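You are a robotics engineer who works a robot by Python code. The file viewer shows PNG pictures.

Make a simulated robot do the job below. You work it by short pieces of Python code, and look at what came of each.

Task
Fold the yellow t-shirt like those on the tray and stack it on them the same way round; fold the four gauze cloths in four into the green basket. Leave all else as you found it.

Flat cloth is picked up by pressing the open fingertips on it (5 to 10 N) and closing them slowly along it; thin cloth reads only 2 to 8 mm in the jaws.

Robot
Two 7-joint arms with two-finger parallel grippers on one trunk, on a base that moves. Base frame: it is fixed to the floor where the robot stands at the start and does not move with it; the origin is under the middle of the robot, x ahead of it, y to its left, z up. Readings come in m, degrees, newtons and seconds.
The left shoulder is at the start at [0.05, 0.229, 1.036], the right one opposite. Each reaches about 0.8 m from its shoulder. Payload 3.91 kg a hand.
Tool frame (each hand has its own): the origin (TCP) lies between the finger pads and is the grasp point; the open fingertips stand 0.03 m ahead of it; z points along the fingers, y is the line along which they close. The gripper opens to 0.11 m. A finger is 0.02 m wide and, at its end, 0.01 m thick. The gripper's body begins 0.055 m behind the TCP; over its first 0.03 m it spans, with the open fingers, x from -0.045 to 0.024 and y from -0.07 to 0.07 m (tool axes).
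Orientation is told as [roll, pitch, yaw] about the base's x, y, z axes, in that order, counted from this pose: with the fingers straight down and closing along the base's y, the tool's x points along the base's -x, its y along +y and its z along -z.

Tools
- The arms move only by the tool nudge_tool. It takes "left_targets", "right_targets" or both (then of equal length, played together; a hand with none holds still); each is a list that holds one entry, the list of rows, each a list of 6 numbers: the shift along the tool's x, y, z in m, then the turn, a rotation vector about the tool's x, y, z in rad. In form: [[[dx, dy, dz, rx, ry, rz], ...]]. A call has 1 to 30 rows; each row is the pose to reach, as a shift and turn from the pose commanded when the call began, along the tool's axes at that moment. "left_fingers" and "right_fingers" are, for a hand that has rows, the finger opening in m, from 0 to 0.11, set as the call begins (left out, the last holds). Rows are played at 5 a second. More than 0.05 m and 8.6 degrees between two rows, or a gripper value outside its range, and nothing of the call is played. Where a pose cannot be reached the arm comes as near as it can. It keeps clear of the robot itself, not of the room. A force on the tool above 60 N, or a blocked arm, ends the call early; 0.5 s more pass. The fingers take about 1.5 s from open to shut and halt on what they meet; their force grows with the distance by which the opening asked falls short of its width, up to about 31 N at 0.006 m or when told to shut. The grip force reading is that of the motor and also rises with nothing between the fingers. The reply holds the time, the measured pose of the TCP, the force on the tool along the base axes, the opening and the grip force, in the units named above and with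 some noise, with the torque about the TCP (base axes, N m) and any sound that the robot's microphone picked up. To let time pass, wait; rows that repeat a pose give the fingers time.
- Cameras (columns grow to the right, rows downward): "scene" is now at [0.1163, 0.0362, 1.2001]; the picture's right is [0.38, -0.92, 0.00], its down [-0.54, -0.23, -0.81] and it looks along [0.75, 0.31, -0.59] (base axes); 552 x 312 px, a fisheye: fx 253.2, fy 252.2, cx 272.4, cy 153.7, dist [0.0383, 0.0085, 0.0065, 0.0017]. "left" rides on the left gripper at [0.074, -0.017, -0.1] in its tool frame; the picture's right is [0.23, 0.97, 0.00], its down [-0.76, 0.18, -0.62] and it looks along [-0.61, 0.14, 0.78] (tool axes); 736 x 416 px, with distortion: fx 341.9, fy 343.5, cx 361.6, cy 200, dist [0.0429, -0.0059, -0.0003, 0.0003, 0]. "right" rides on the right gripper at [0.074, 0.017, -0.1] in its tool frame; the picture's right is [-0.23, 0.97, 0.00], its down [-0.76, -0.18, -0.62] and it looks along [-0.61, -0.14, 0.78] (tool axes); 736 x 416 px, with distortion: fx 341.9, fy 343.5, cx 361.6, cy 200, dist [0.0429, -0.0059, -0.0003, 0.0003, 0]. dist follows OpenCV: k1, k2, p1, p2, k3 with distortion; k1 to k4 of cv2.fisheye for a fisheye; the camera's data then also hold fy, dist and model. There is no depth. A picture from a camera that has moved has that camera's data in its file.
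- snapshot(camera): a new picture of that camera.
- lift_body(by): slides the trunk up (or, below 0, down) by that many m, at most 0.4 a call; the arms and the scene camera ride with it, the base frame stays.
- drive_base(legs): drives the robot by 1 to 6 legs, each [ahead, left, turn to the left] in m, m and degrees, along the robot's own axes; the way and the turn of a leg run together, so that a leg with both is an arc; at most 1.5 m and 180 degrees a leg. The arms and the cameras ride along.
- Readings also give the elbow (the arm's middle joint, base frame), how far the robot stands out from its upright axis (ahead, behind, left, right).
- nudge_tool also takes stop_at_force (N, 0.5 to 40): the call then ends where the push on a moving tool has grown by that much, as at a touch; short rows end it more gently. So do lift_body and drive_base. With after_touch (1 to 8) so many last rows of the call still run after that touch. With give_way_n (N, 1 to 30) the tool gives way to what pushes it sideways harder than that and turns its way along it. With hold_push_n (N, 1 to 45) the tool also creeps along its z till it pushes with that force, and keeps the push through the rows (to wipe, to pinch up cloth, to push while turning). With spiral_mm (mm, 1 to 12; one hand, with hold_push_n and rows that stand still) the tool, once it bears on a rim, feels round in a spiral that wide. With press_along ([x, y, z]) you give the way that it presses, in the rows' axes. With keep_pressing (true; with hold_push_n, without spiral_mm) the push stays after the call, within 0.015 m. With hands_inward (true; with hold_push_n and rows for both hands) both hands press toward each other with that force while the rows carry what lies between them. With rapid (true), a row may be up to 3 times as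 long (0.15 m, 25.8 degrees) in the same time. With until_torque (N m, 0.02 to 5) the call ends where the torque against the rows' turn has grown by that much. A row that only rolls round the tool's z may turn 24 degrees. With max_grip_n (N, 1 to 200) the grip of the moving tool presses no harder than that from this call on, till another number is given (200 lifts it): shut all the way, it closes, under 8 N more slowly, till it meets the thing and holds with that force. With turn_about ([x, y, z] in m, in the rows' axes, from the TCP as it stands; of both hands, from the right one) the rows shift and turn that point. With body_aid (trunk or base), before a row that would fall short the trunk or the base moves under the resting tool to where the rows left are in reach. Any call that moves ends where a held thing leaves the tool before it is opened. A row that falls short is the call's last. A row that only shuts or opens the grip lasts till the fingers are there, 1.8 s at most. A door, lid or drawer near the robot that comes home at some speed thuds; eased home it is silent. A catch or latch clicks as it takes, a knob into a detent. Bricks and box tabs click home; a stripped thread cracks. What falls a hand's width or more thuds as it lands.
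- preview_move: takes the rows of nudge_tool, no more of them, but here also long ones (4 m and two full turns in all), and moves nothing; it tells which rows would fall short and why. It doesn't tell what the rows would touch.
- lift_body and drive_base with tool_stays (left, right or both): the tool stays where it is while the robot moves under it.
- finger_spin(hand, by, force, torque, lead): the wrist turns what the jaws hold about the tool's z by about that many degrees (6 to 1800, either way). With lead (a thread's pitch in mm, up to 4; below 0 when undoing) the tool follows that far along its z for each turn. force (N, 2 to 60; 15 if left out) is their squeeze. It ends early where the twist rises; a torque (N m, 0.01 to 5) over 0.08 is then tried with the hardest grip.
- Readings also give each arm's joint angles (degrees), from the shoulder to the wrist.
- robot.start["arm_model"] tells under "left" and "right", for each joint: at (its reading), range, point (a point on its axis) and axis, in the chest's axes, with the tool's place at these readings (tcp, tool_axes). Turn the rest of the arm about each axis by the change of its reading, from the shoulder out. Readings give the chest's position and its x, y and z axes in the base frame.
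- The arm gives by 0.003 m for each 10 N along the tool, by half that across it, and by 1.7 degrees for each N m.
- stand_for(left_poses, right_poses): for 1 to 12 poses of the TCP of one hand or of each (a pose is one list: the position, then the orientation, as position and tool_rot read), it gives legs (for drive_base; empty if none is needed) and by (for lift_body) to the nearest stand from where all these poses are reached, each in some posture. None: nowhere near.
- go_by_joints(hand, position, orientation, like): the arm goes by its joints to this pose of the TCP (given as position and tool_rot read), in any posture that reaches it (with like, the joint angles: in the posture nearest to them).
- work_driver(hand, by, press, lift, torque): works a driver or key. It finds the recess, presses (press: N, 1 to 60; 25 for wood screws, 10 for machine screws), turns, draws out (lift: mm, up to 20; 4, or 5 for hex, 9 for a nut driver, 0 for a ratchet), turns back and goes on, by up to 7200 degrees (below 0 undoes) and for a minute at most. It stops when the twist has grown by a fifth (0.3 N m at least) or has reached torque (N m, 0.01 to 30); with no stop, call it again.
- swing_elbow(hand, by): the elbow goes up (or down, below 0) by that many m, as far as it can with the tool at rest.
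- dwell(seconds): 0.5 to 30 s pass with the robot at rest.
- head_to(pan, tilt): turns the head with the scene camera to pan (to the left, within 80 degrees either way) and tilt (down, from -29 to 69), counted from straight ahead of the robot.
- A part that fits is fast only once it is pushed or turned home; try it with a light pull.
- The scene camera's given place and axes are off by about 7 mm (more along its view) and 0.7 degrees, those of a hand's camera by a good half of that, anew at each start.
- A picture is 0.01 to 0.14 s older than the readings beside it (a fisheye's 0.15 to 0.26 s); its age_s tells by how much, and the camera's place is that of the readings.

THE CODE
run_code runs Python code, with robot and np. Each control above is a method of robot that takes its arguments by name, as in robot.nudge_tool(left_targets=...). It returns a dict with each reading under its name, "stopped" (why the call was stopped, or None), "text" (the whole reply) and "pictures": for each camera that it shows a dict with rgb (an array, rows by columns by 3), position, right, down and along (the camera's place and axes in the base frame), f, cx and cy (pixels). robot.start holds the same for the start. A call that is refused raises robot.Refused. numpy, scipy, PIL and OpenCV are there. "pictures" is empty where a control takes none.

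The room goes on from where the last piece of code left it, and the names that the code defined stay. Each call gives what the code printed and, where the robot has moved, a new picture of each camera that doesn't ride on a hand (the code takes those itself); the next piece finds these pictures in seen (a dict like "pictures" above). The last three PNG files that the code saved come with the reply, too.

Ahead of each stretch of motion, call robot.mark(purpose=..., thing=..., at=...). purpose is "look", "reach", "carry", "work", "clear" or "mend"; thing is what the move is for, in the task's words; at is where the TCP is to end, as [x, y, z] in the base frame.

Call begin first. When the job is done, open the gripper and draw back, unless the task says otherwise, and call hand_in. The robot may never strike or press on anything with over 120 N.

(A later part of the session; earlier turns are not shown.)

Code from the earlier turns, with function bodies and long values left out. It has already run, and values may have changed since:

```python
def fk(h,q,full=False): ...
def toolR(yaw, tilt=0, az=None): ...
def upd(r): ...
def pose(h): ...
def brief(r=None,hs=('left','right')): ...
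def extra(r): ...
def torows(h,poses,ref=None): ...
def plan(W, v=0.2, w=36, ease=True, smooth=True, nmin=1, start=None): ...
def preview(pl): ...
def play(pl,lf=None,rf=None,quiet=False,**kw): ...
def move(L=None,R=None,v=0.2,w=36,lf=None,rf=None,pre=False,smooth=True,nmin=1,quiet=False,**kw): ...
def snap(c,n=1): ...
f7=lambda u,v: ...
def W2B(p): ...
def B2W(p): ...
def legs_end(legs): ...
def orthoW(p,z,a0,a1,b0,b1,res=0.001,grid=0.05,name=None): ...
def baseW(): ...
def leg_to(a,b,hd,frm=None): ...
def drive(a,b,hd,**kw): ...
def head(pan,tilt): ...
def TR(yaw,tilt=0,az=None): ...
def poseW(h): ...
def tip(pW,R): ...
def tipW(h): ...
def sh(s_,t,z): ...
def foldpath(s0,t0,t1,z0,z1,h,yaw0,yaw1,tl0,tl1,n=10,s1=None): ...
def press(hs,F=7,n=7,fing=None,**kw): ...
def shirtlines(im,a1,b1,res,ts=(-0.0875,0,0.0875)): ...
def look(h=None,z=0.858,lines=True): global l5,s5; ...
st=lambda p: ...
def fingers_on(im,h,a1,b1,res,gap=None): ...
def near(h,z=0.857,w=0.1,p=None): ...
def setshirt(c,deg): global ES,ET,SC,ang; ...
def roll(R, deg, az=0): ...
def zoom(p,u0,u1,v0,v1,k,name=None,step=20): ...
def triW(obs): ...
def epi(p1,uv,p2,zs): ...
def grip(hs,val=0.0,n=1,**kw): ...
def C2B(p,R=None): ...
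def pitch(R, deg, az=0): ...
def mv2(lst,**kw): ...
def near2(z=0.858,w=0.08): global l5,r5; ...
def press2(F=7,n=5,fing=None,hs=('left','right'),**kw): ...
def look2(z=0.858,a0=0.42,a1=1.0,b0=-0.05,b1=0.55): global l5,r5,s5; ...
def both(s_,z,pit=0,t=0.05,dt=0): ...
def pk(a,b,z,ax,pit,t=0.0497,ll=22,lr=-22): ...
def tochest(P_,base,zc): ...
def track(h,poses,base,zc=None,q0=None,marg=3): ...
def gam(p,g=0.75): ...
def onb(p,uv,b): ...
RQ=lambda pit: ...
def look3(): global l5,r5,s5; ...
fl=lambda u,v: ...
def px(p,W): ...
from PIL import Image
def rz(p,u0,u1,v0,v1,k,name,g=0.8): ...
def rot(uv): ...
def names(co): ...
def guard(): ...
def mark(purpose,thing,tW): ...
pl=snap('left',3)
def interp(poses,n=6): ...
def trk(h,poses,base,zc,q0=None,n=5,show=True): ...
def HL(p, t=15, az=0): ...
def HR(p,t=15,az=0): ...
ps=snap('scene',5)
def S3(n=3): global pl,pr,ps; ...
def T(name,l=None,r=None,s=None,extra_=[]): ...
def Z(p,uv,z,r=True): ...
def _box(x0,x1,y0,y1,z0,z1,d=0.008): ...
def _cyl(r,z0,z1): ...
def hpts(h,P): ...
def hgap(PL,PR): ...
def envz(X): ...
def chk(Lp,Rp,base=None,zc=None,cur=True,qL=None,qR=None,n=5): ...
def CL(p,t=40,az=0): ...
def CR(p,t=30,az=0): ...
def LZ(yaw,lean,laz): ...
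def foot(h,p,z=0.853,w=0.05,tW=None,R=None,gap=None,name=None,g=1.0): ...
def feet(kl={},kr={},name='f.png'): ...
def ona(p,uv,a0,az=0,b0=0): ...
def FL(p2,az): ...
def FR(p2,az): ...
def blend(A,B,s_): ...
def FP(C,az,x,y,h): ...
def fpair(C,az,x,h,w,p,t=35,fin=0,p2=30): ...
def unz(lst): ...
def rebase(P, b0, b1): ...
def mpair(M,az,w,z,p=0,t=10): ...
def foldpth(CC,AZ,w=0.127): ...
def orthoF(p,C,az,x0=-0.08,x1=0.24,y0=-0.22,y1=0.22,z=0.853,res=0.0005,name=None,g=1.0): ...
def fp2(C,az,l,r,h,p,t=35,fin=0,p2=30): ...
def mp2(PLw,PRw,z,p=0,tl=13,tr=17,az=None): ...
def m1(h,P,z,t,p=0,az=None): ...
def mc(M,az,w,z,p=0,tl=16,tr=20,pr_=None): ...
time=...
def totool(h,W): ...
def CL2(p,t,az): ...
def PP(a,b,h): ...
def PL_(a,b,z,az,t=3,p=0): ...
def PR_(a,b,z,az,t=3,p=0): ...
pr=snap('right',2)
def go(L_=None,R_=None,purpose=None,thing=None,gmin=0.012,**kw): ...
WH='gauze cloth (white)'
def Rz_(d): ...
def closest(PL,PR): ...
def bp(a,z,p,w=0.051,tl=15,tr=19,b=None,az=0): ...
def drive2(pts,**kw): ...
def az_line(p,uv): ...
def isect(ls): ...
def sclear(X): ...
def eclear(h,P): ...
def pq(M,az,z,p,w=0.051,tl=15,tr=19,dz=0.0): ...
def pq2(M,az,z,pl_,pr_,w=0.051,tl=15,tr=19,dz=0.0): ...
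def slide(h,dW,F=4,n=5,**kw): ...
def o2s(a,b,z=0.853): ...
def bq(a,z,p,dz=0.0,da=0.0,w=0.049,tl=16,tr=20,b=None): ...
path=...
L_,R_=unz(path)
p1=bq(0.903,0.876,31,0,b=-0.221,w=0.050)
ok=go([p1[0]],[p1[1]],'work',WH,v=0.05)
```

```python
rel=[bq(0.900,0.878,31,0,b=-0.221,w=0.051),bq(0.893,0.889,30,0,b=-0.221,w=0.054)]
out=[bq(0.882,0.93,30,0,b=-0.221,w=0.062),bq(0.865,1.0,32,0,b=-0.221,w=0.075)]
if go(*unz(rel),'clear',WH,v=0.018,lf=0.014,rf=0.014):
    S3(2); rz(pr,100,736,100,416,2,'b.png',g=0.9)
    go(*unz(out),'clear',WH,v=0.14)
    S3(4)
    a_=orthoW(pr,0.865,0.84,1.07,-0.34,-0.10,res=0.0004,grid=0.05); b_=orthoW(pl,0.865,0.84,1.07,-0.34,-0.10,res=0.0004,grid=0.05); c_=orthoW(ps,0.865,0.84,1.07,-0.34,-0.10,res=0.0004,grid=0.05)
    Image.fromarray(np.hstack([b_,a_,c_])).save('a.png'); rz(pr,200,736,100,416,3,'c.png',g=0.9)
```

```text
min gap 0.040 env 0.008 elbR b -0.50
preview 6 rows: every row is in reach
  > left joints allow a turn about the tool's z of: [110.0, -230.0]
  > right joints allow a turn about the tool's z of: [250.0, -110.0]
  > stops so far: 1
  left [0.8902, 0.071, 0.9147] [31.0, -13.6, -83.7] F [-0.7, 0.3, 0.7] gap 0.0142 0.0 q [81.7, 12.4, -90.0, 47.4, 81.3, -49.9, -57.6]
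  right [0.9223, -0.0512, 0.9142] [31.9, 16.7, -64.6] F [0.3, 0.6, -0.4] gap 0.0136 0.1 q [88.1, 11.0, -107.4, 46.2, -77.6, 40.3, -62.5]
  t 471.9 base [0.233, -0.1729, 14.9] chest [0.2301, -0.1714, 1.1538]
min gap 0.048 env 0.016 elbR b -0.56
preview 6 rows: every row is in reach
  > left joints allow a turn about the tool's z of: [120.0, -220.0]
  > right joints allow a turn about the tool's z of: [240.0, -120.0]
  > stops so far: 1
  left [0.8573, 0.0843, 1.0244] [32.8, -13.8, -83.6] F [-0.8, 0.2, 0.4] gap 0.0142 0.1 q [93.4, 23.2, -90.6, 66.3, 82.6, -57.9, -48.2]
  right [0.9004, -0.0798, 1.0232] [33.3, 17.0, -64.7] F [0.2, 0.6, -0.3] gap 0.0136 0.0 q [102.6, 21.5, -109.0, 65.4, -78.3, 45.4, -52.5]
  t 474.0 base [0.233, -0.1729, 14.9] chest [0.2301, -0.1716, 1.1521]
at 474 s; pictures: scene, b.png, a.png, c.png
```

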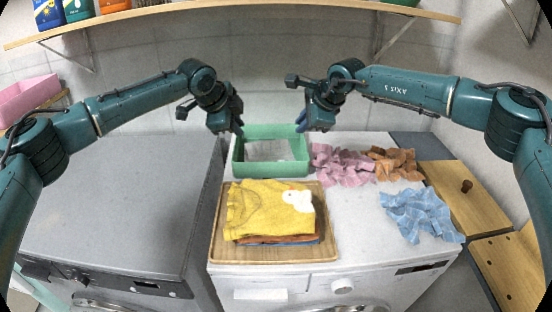

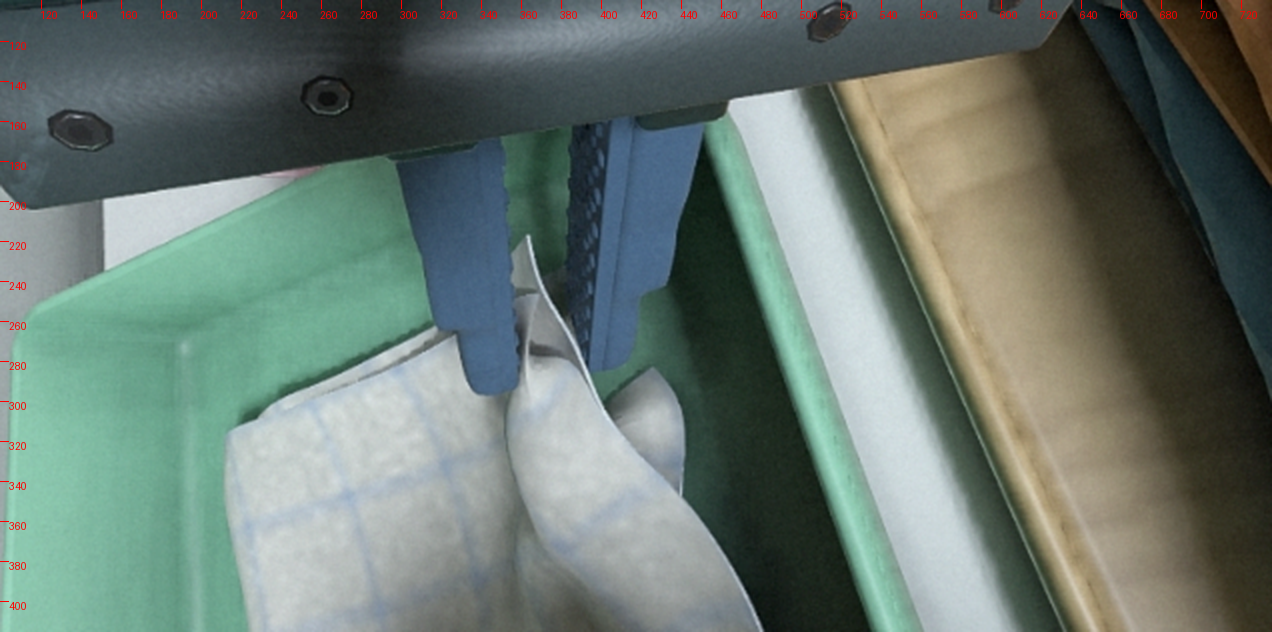

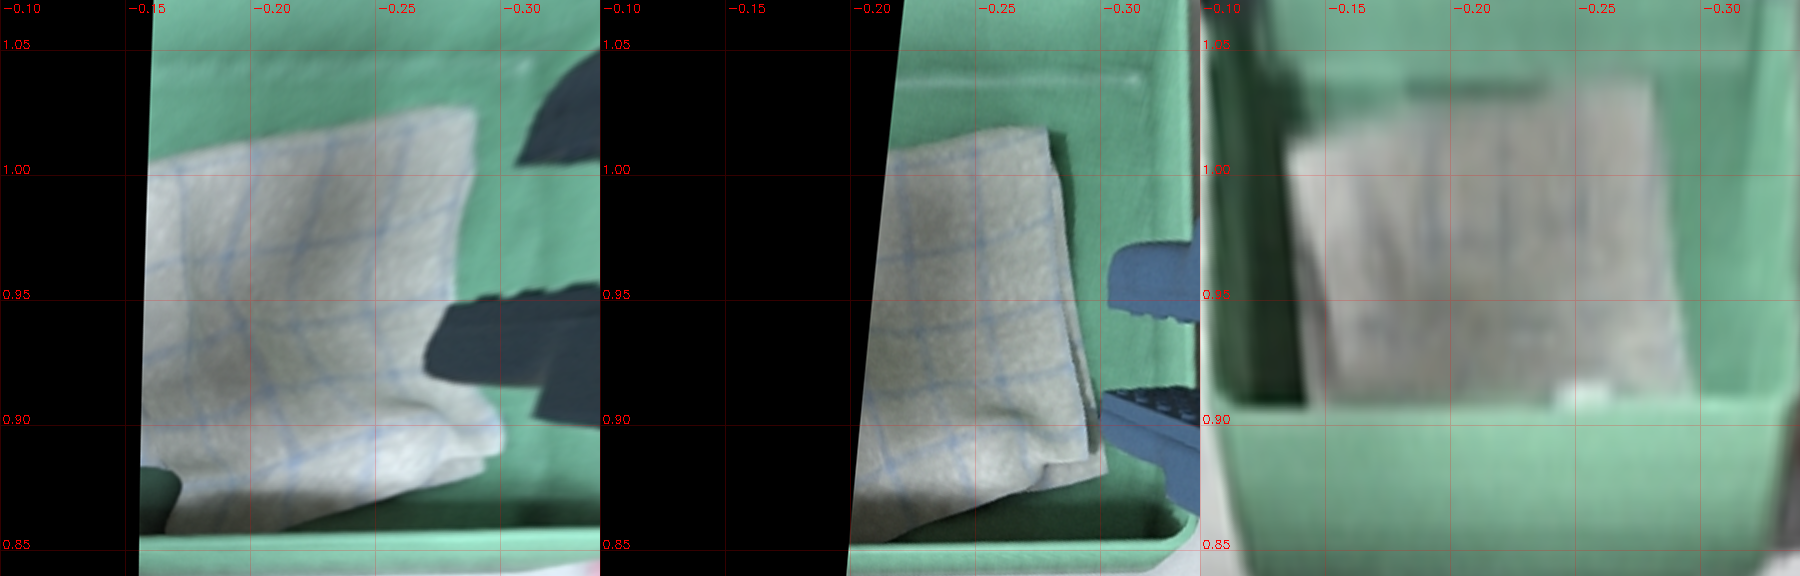

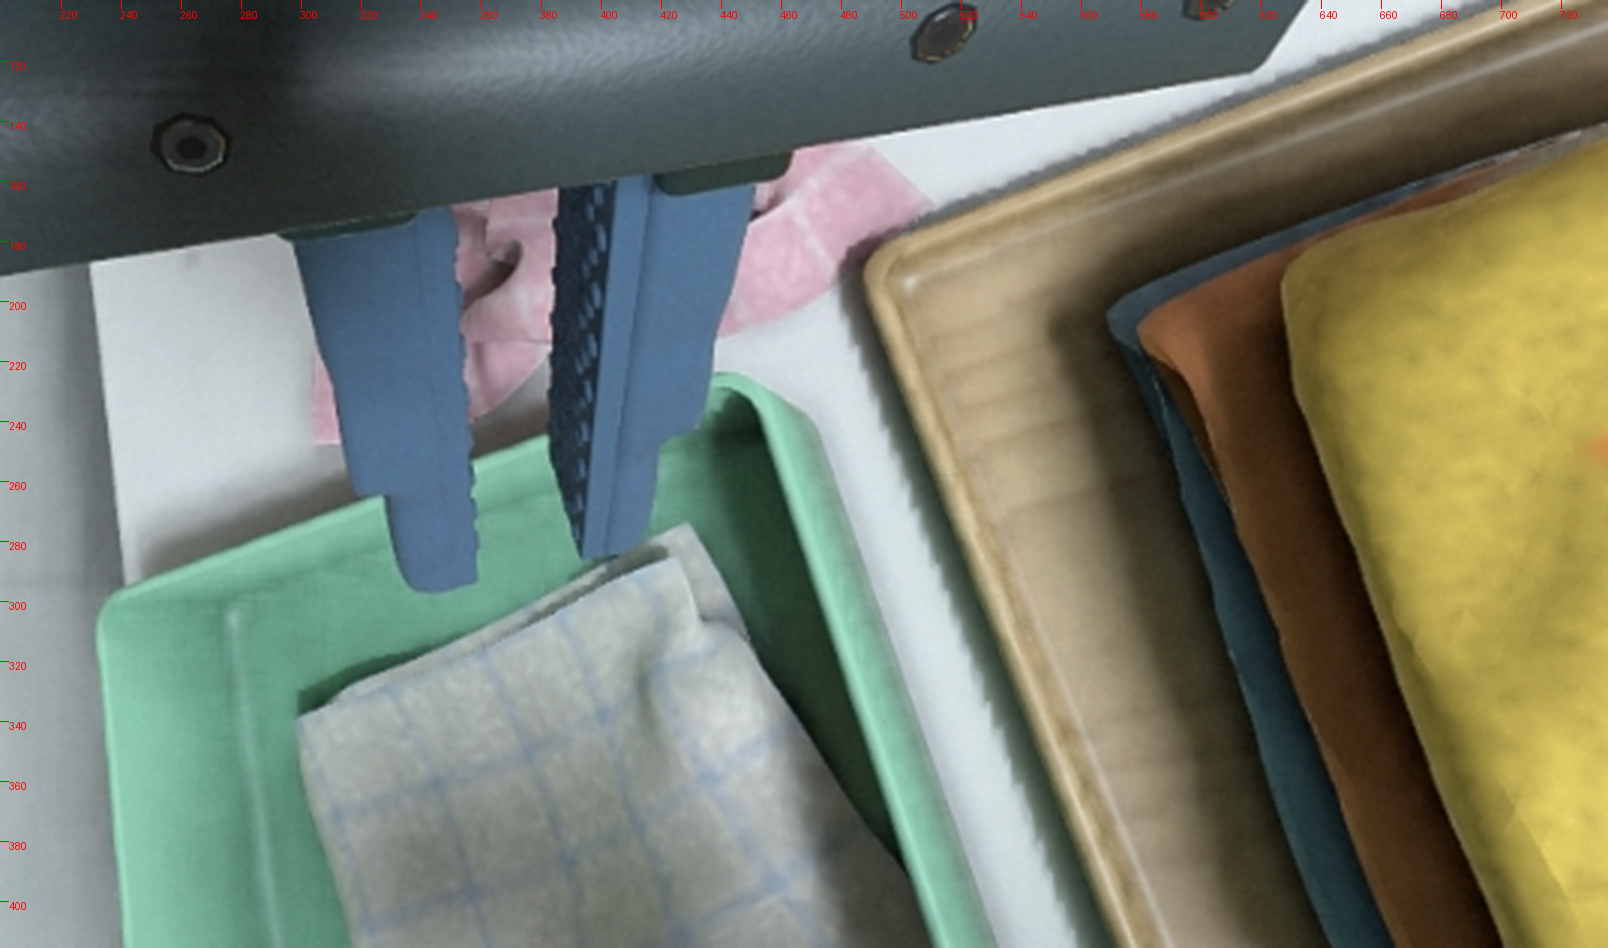

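```python
S3(8)
orthoW(ps,0.856,0.52,1.05,-0.78,-0.30,res=0.0005,name='a.png')
zoom(ps,300,480,130,260,8,'c.png',step=10)
```

```text
at 474 s; pictures: a.png, c.png
```

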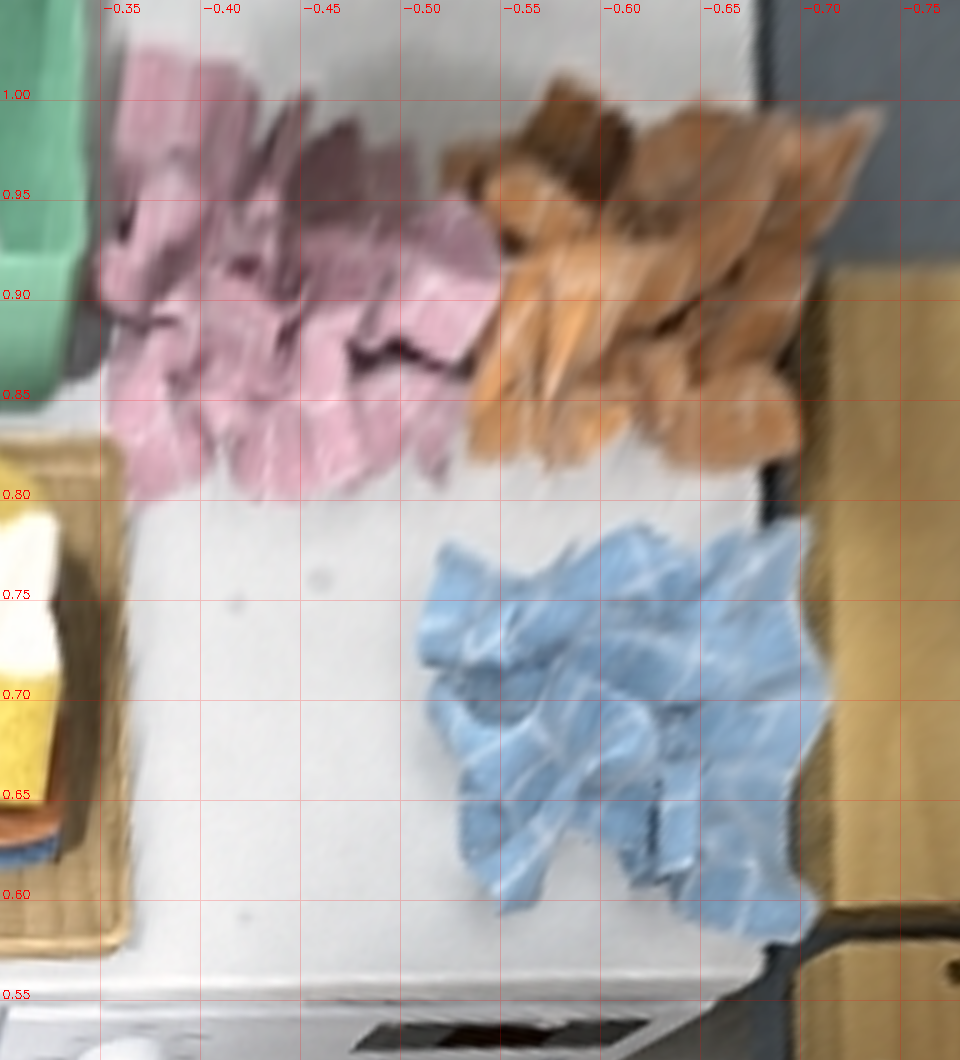

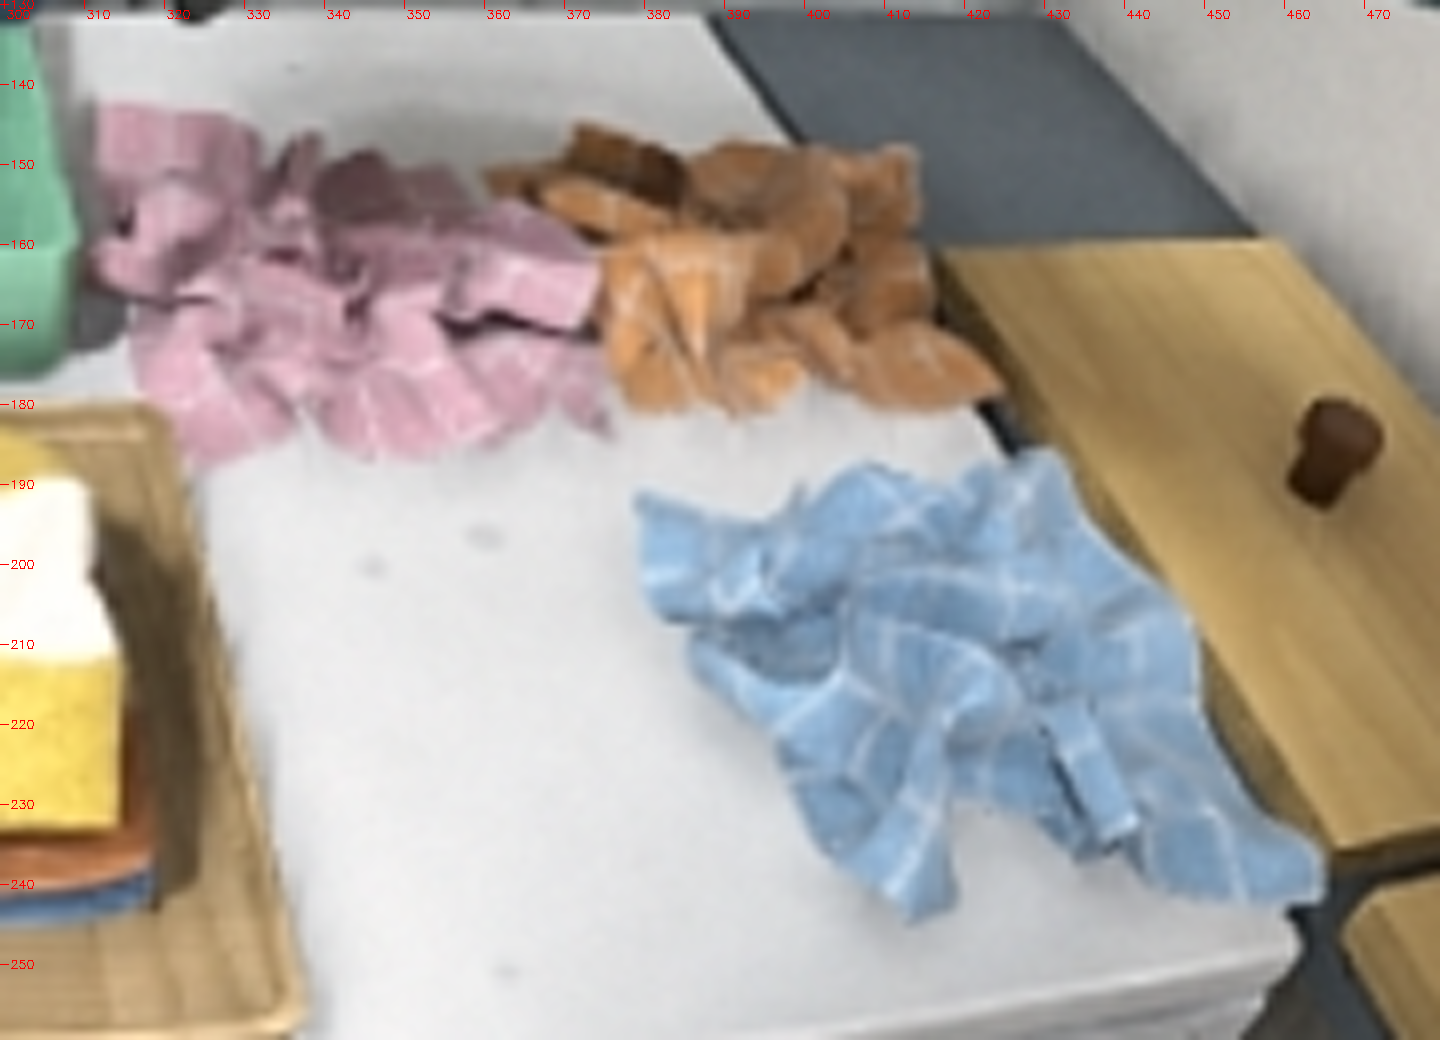

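```python
BL='gauze cloth (blue)'
for BP in ((0.172,-0.40,-10),(0.172,-0.38,-18),(0.172,-0.35,-22)):
    Lh=tip([0.765,-0.53,0.99],LZ(-190,6,-35)); Rh=tip([0.60,-0.555,0.99],TR(-130,0))
    Ld=tip([0.765,-0.53,0.855],LZ(-198,4,-35)); Rd=tip([0.605,-0.555,0.855],TR(-120,0))
    print(BP)
    L0=rebase(pose('left'),baseW(),BP);R0_=rebase(pose('right'),baseW(),BP)
    chk([L0,Lh,Ld],[R0_,Rh,Rd],base=BP,cur=False)
```

```text
(0.172, -0.4, -10)
0 L 0.000 [93, 23, -91, 67, 83, -58, -48] R 0.000 [103, 22, -109, 67, -79, 45, -51] elbR b -0.78 z 1.21 elbL z 1.17 gap 0.088 env 0.093 0.139
1 L 0.000 [97, -6, -93, 37, 95, -88, -137] R 0.000 [119, 23, -117, 98, -65, 74, 5] elbR b -0.79 z 1.24 elbL z 1.17 gap 0.005 env 0.068 0.149
2 L 0.000 [84, -10, -97, 28, 91, -78, -149] R 0.000 [105, 19, -124, 96, -77, 61, -1] elbR b -0.78 z 1.22 elbL z 1.12 gap 0.013 env 0.084 0.089
(0.172, -0.38, -18)
0 L 0.000 [93, 23, -91, 67, 83, -58, -48] R 0.000 [103, 22, -109, 67, -79, 45, -51] elbR b -0.80 z 1.21 elbL z 1.17 gap 0.088 env 0.092 0.126
1 L 0.000 [98, 6, -93, 49, 95, -87, -128] R 0.000 [116, 15, -114, 90, -64, 75, -2] elbR b -0.79 z 1.23 elbL z 1.17 gap 0.008 env 0.067 0.163
2 L 0.000 [85, 3, -98, 44, 91, -77, -139] R 0.000 [103, 12, -122, 88, -75, 62, -9] elbR b -0.76 z 1.21 elbL z 1.12 gap 0.013 env 0.084 0.089
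(0.172, -0.35, -22)
0 L 0.000 [93, 23, -91, 67, 83, -58, -48] R 0.000 [103, 22, -109, 67, -79, 45, -51] elbR b -0.78 z 1.21 elbL z 1.17 gap 0.088 env 0.094 0.117
1 L 0.000 [98, 7, -94, 48, 95, -88, -126] R 0.000 [115, 14, -114, 87, -64, 76, -8] elbR b -0.78 z 1.23 elbL z 1.17 gap 0.010 env 0.068 0.164
2 L 0.000 [85, 4, -98, 43, 91, -77, -137] R 0.000 [102, 11, -121, 84, -74, 63, -15] elbR b -0.74 z 1.20 elbL z 1.12 gap 0.013 env 0.084 0.089
at 474 s; pictures: none, as the robot has not moved
```

```python
BP=(0.17,-0.365,-20)
mark('reach',BL,[0.765,-0.53,0.96])
drive2([BP])
Lp=[tip([0.81,-0.525,0.985],blend(pose('left')[1],LZ(-192,2,-35),0.5)),tip([0.768,-0.528,0.93],LZ(-192,2,-35))]
Rp=[tip([0.68,-0.63,0.985],blend(pose('right')[1],LZ(-130,6,20),0.5)),tip([0.59,-0.56,0.93],LZ(-130,6,20))]
chk(Lp,Rp)
if go(Lp,Rp,'reach',BL,v=0.18,w=42,lf=0.03,rf=0.03):
    S3(4); feet(dict(w=0.08,g=1.0),dict(w=0.08,g=1.0),'a.png')
    rz(pl,0,736,100,416,2,'b.png',g=1.0); rz(pr,0,736,100,416,2,'c.png',g=1.0)
```

```text
> stops so far: 1
  left [0.9316, -0.2794, 1.0246] [32.8, -13.8, -103.4] F [-0.5, 0.8, 0.4] gap 0.0142 0.0 q [93.4, 23.2, -90.7, 66.3, 82.6, -57.9, -48.3]
  right [0.9172, -0.4478, 1.0237] [33.3, 17.0, -84.4] F [0.5, -0.1, -0.4] gap 0.0136 0.1 q [102.5, 21.3, -108.9, 65.1, -78.2, 45.5, -52.7]
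  t 475.9 base [0.2529, -0.3072, -5.3] chest [0.2549, -0.3079, 1.1523]
  legs [[0.013, -0.139, -20.1]] took 1.9 baseW [  0.166  -0.362 -20.1  ]
0 L 0.000 [93, 23, -91, 66, 83, -58, -49] R 0.000 [102, 21, -109, 64, -78, 46, -53] elbR b -0.78 z 1.21 elbL z 1.17 gap 0.088 env 0.094 0.122
1 L 0.000 [94, 13, -89, 49, 95, -75, -98] R 0.000 [112, 25, -116, 87, -79, 57, -24] elbR b -0.80 z 1.22 elbL z 1.17 gap 0.063 env 0.064 0.141
2 L 0.000 [91, 1, -95, 37, 94, -86, -136] R 0.000 [112, 19, -118, 97, -74, 63, 0] elbR b -0.79 z 1.26 elbL z 1.16 gap 0.044 env 0.070 0.158
min gap 0.044 env 0.064 elbR b -0.80
preview 11 rows: every row is in reach
  > left joints allow a turn about the tool's z of: [30.0, -310.0]
  > right joints allow a turn about the tool's z of: [190.0, -170.0]
  > stops so far: 1
  left [0.8768, -0.3151, 0.9599] [0.8, 1.9, -177.1] F [-0.5, 0.5, 0.7] gap 0.0302 0.1 q [90.7, 1.2, -93.1, 37.8, 92.1, -86.8, -135.3]
  right [0.7111, -0.3922, 0.9595] [3.0, 5.3, -115.3] F [0.3, 0.5, 0.3] gap 0.0296 0.1 q [111.5, 18.6, -117.9, 97.3, -74.4, 62.8, 1.5]
  t 479.3 base [0.2529, -0.3076, -5.3] chest [0.2549, -0.3091, 1.153]
at 479 s; pictures: scene, a.png, b.png, c.png
```

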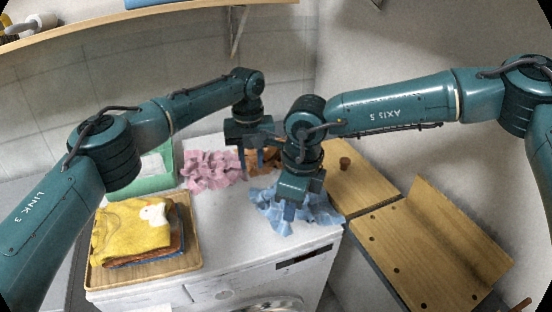

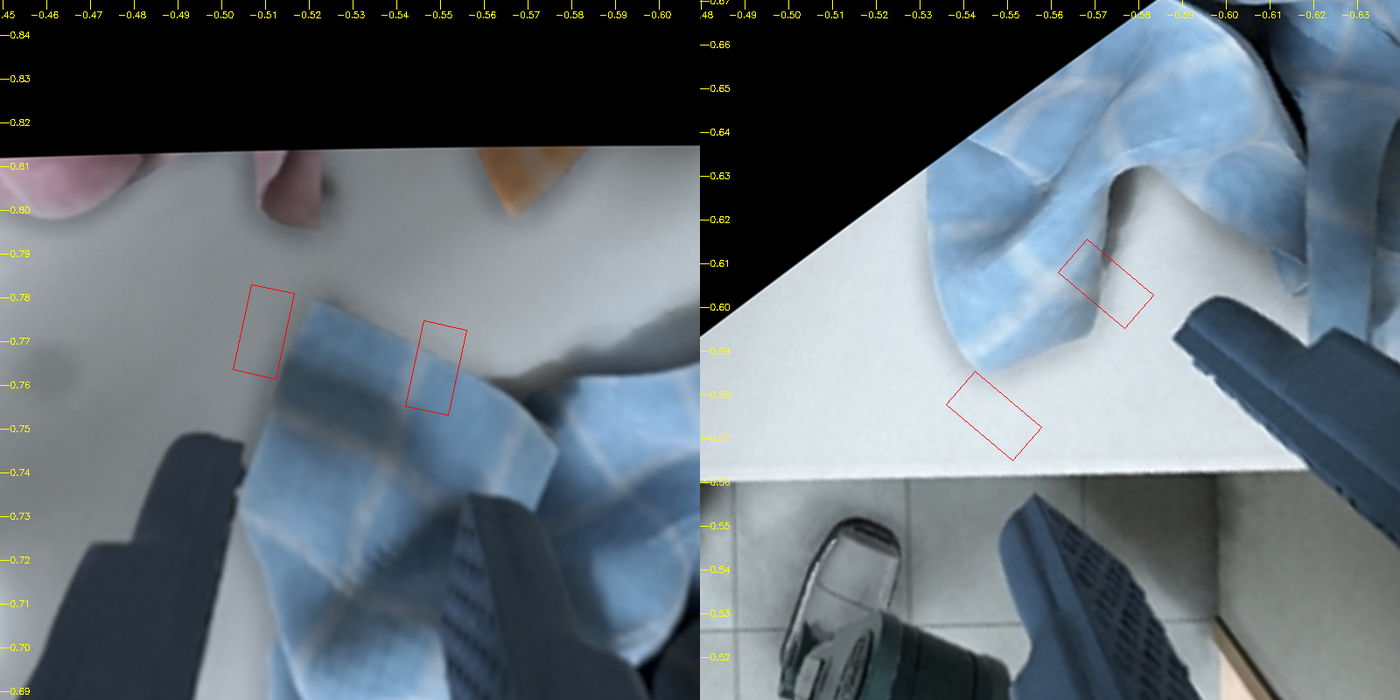

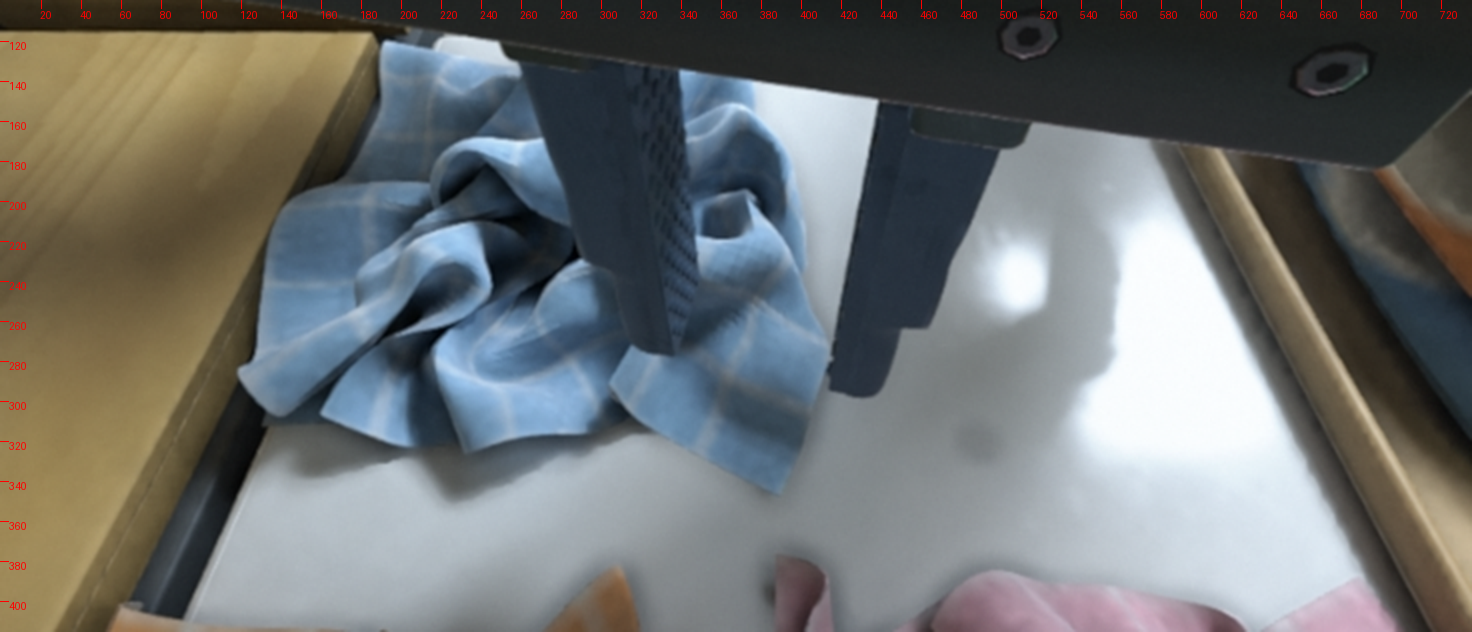

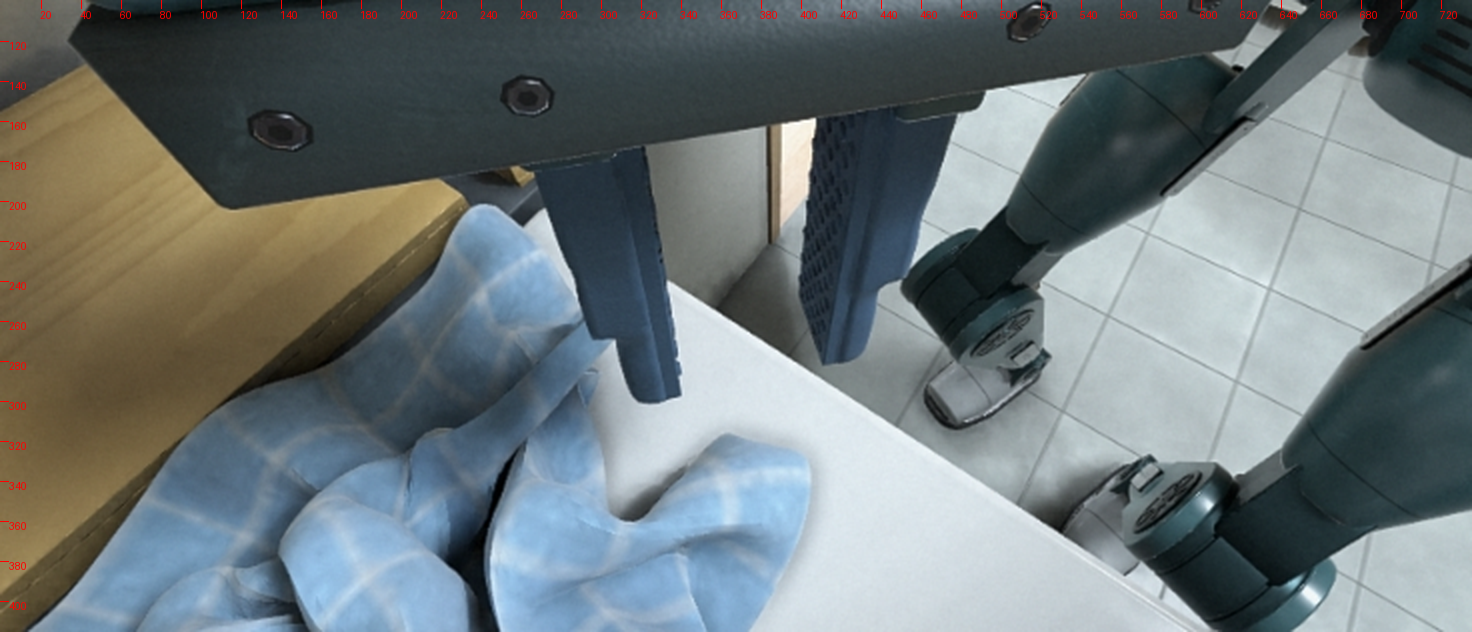

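```python
S3(8)
rz(pr,270,430,290,416,8,'a.png',g=1.2); zoom(ps,235,325,180,245,14,'c.png',step=5); rz(pl,320,440,125,260,8,'b.png',g=1.0)
```

```text
at 479 s; pictures: a.png, c.png, b.png
```

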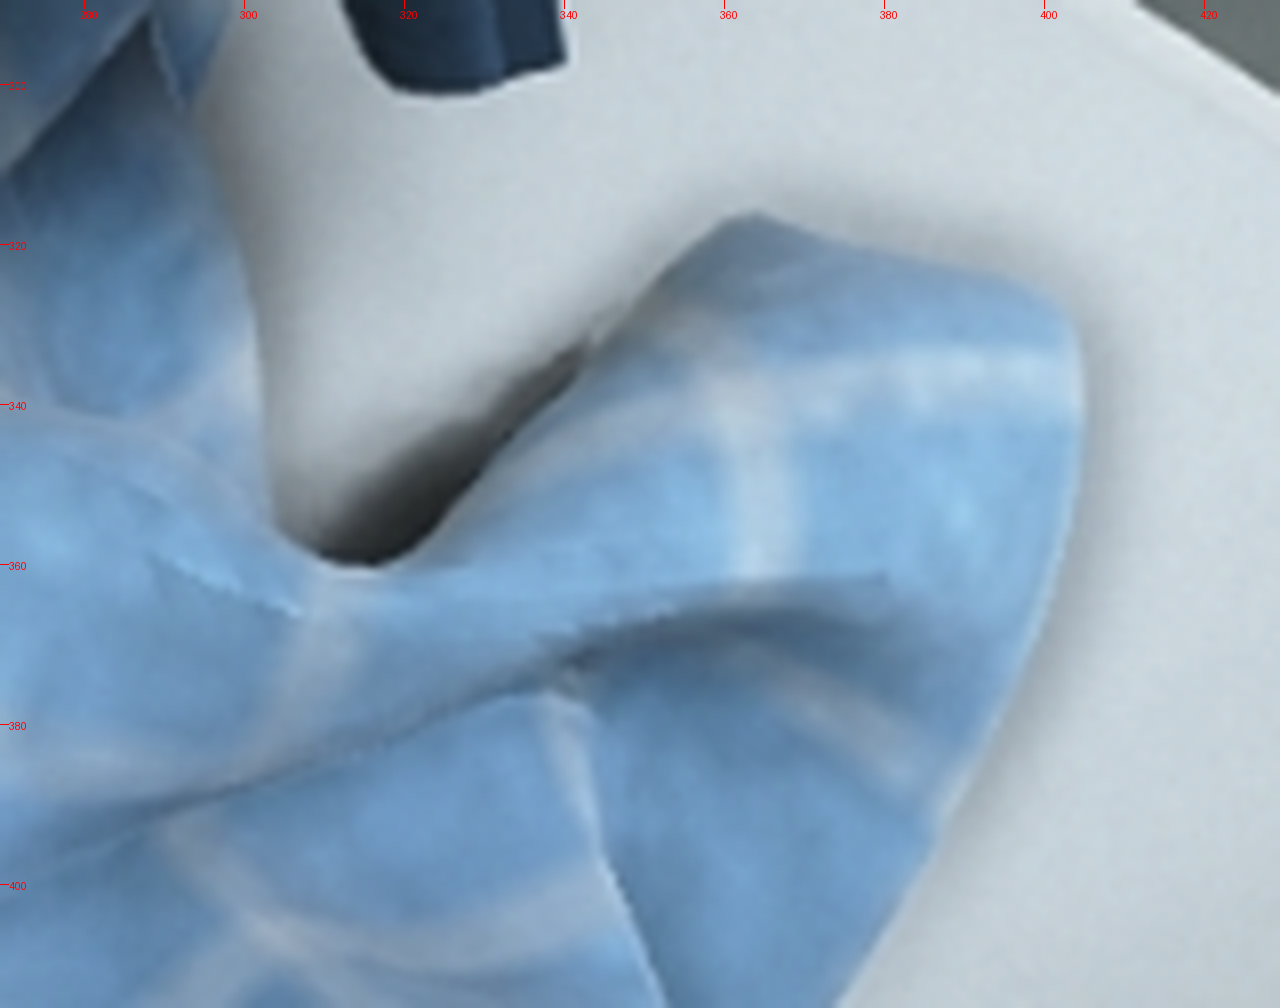

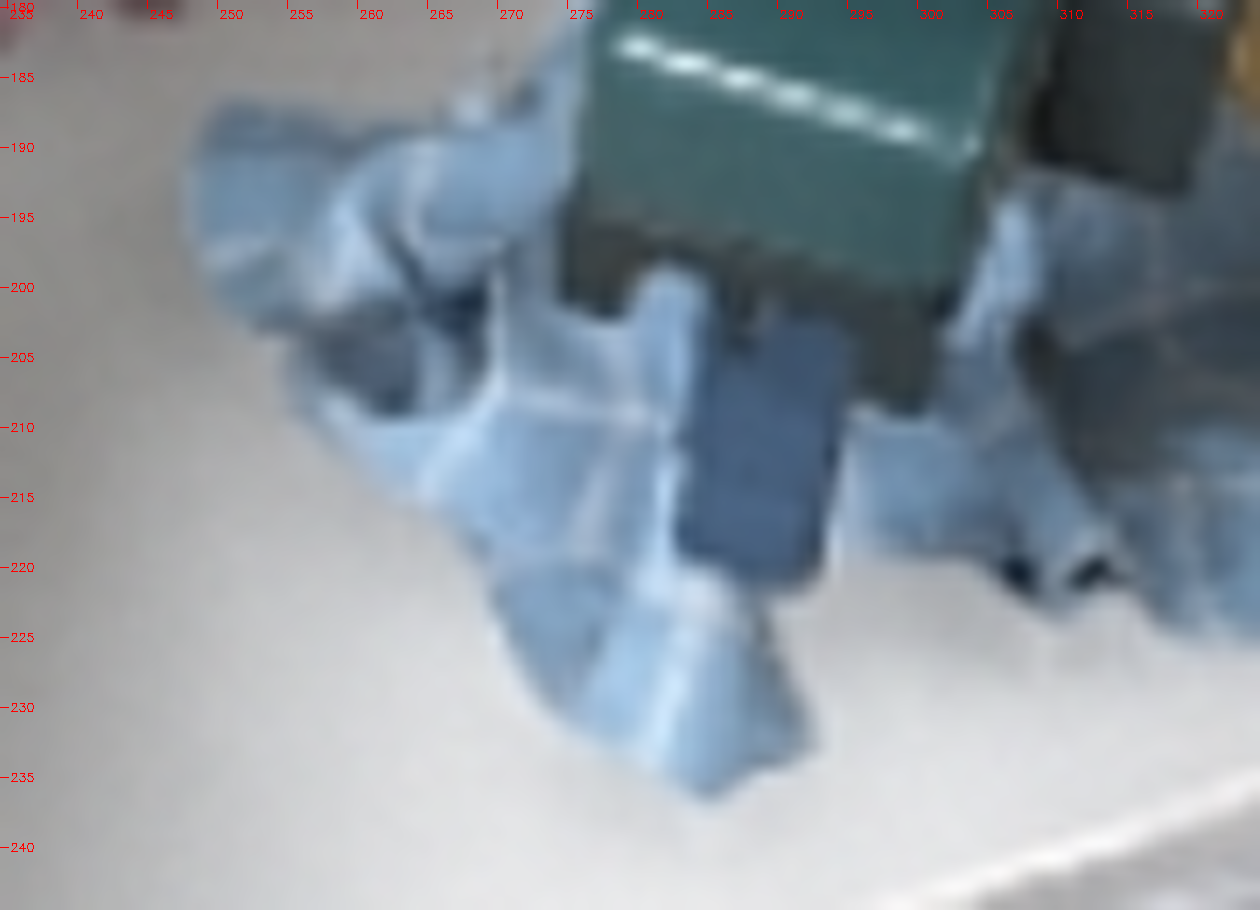

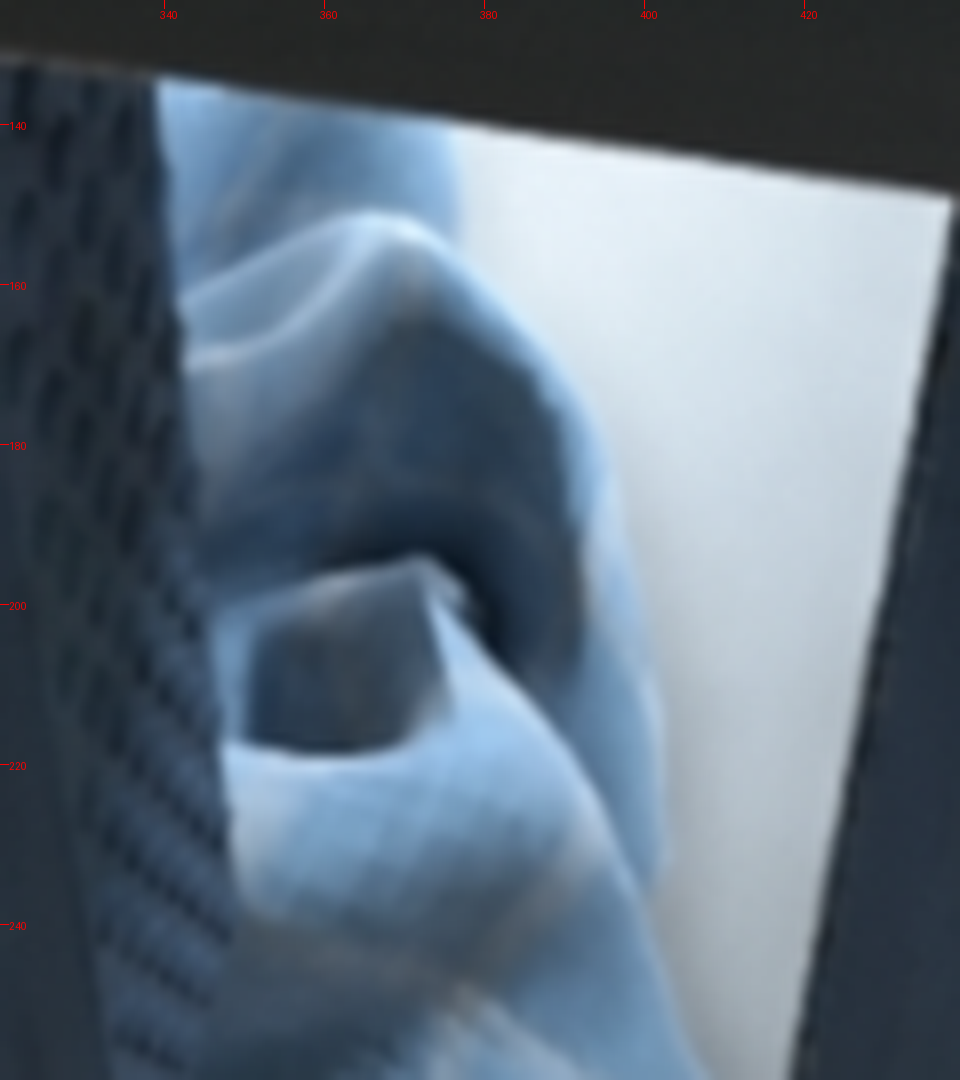

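```python
T('corner',r=(363,316),s=(292,233));T('cross',r=(361,338),s=(283.5,224));T('edge line',r=(403,336),s=(281,234))
T('FL',l=(388,346),s=(250,187.5))
Ld=tip([0.759,-0.537,0.857],LZ(-203,0,-35)); Rd=tip([0.612,-0.556,0.857],TR(-55,0))
print(hgap(Ld,Rd),closest(Ld,Rd))
for yl in (-203,-190):
    for yr in (-45,-55,-70,-90):
        for ln in (0,5):
            print(yl,yr,ln,closest(tip([0.759,-0.537,0.857],LZ(yl,0,-35)),tip([0.612,-0.556,0.857],LZ(yr,ln,-30)))[0],end=' | ')
    print()
chk([tip([0.762,-0.535,0.885],LZ(-203,0,-35)),Ld],[tip([0.606,-0.557,0.89],TR(-62,0)),Rd])
```

```text
corner [ 0.5946 -0.5674  0.857 ] [0.0001, 0.0001]
cross [ 0.6092 -0.5541  0.8794] [0.0022, 0.0022]
edge line [ 0.5926 -0.5398  0.8689] [0.0001, 0.0001]
FL [ 0.7786 -0.5226  0.8517] [0.0007, 0.0007]
0.007987702710438974 (np.float64(0.008), array([-0.045,  0.037, -0.085]), array([-0.045,  0.07 , -0.085]))
-203 -45 0 0.015 | -203 -45 5 0.023 | -203 -55 0 0.008 | -203 -55 5 0.016 | -203 -70 0 0.002 | -203 -70 5 0.01 | -203 -90 0 0.008 | -203 -90 5 0.016 | 
-190 -45 0 0.018 | -190 -45 5 0.027 | -190 -55 0 0.015 | -190 -55 5 0.023 | -190 -70 0 0.014 | -190 -70 5 0.021 | -190 -90 0 0.021 | -190 -90 5 0.027 | 
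0 L 0.000 [91, 0, -93, 36, 92, -87, -136] R 0.000 [111, 19, -118, 97, -74, 63, 1] elbR b -0.77 z 1.25 elbL z 1.16 gap 0.045 env 0.112 0.157
1 L 0.000 [86, -4, -94, 29, 92, -85, -150] R 0.000 [102, 14, -114, 85, -76, 70, -71] elbR b -0.77 z 1.21 elbL z 1.13 gap 0.012 env 0.119 0.124
2 L 0.000 [84, -5, -95, 27, 91, -82, -151] R 0.000 [98, 12, -115, 82, -79, 68, -79] elbR b -0.75 z 1.19 elbL z 1.12 gap 0.008 env 0.091 0.091
at 479 s; pictures: none, as the robot has not moved
```

```python
Ld=tip([0.759,-0.538,0.857],LZ(-203,0,-35)); Rd=tip([0.604,-0.553,0.858],TR(-48,0))
if go([tip([0.761,-0.536,0.89],LZ(-203,0,-35)),Ld],[tip([0.602,-0.554,0.895],TR(-50,0)),Rd],'reach',BL,v=0.09,w=42,rf=0.027):
    S3(2); feet(dict(w=0.05,g=1.0),dict(w=0.05,g=1.0),'b.png')
    press2(7,4); press2(7,2,fing=0.0,max_grip_n=7.5)
    S3(2); rz(pl,250,550,180,380,3,'a.png',g=0.9); rz(pr,230,530,180,380,3,'c.png',g=0.9)
```

```text
min gap 0.019 env 0.091 elbR b -0.77
preview 13 rows: every row is in reach
  > left joints allow a turn about the tool's z of: [20.0, -320.0]
  > right joints allow a turn about the tool's z of: [270.0, -90.0]
  > stops so far: 1
  left [0.8709, -0.3257, 0.8872] [-0.3, -0.1, 172.0] F [-0.5, 0.7, 0.7] gap 0.0302 0.1 q [83.3, -4.4, -93.3, 28.7, 89.0, -83.0, -149.4]
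  right [0.7249, -0.3805, 0.8881] [0.0, -0.2, -33.0] F [0.6, 0.6, 0.1] gap 0.0267 0.1 q [98.5, 12.8, -115.4, 85.4, -79.3, 67.6, -83.6]
  t 482.4 base [0.2529, -0.3076, -5.3] chest [0.2547, -0.3091, 1.1522]
  left tip [ 0.7588 -0.5381  0.8504] F [-0.5, 1.1, 6.7] gap 0.0302 0.0 t 483.6
  right tip [ 0.6038 -0.5531  0.85  ] F [0.4, 0.1, 6.3] gap 0.0267 0.0 t 483.6
  left tip [ 0.7584 -0.5387  0.8503] F [-0.3, -0.3, 7.6] gap 0.002 6.2 t 486.1
  right tip [ 0.6039 -0.5527  0.85  ] F [0.2, 0.7, 7.3] gap 0.0023 6.7 t 486.1
at 486 s; pictures: scene, b.png, a.png, c.png
```

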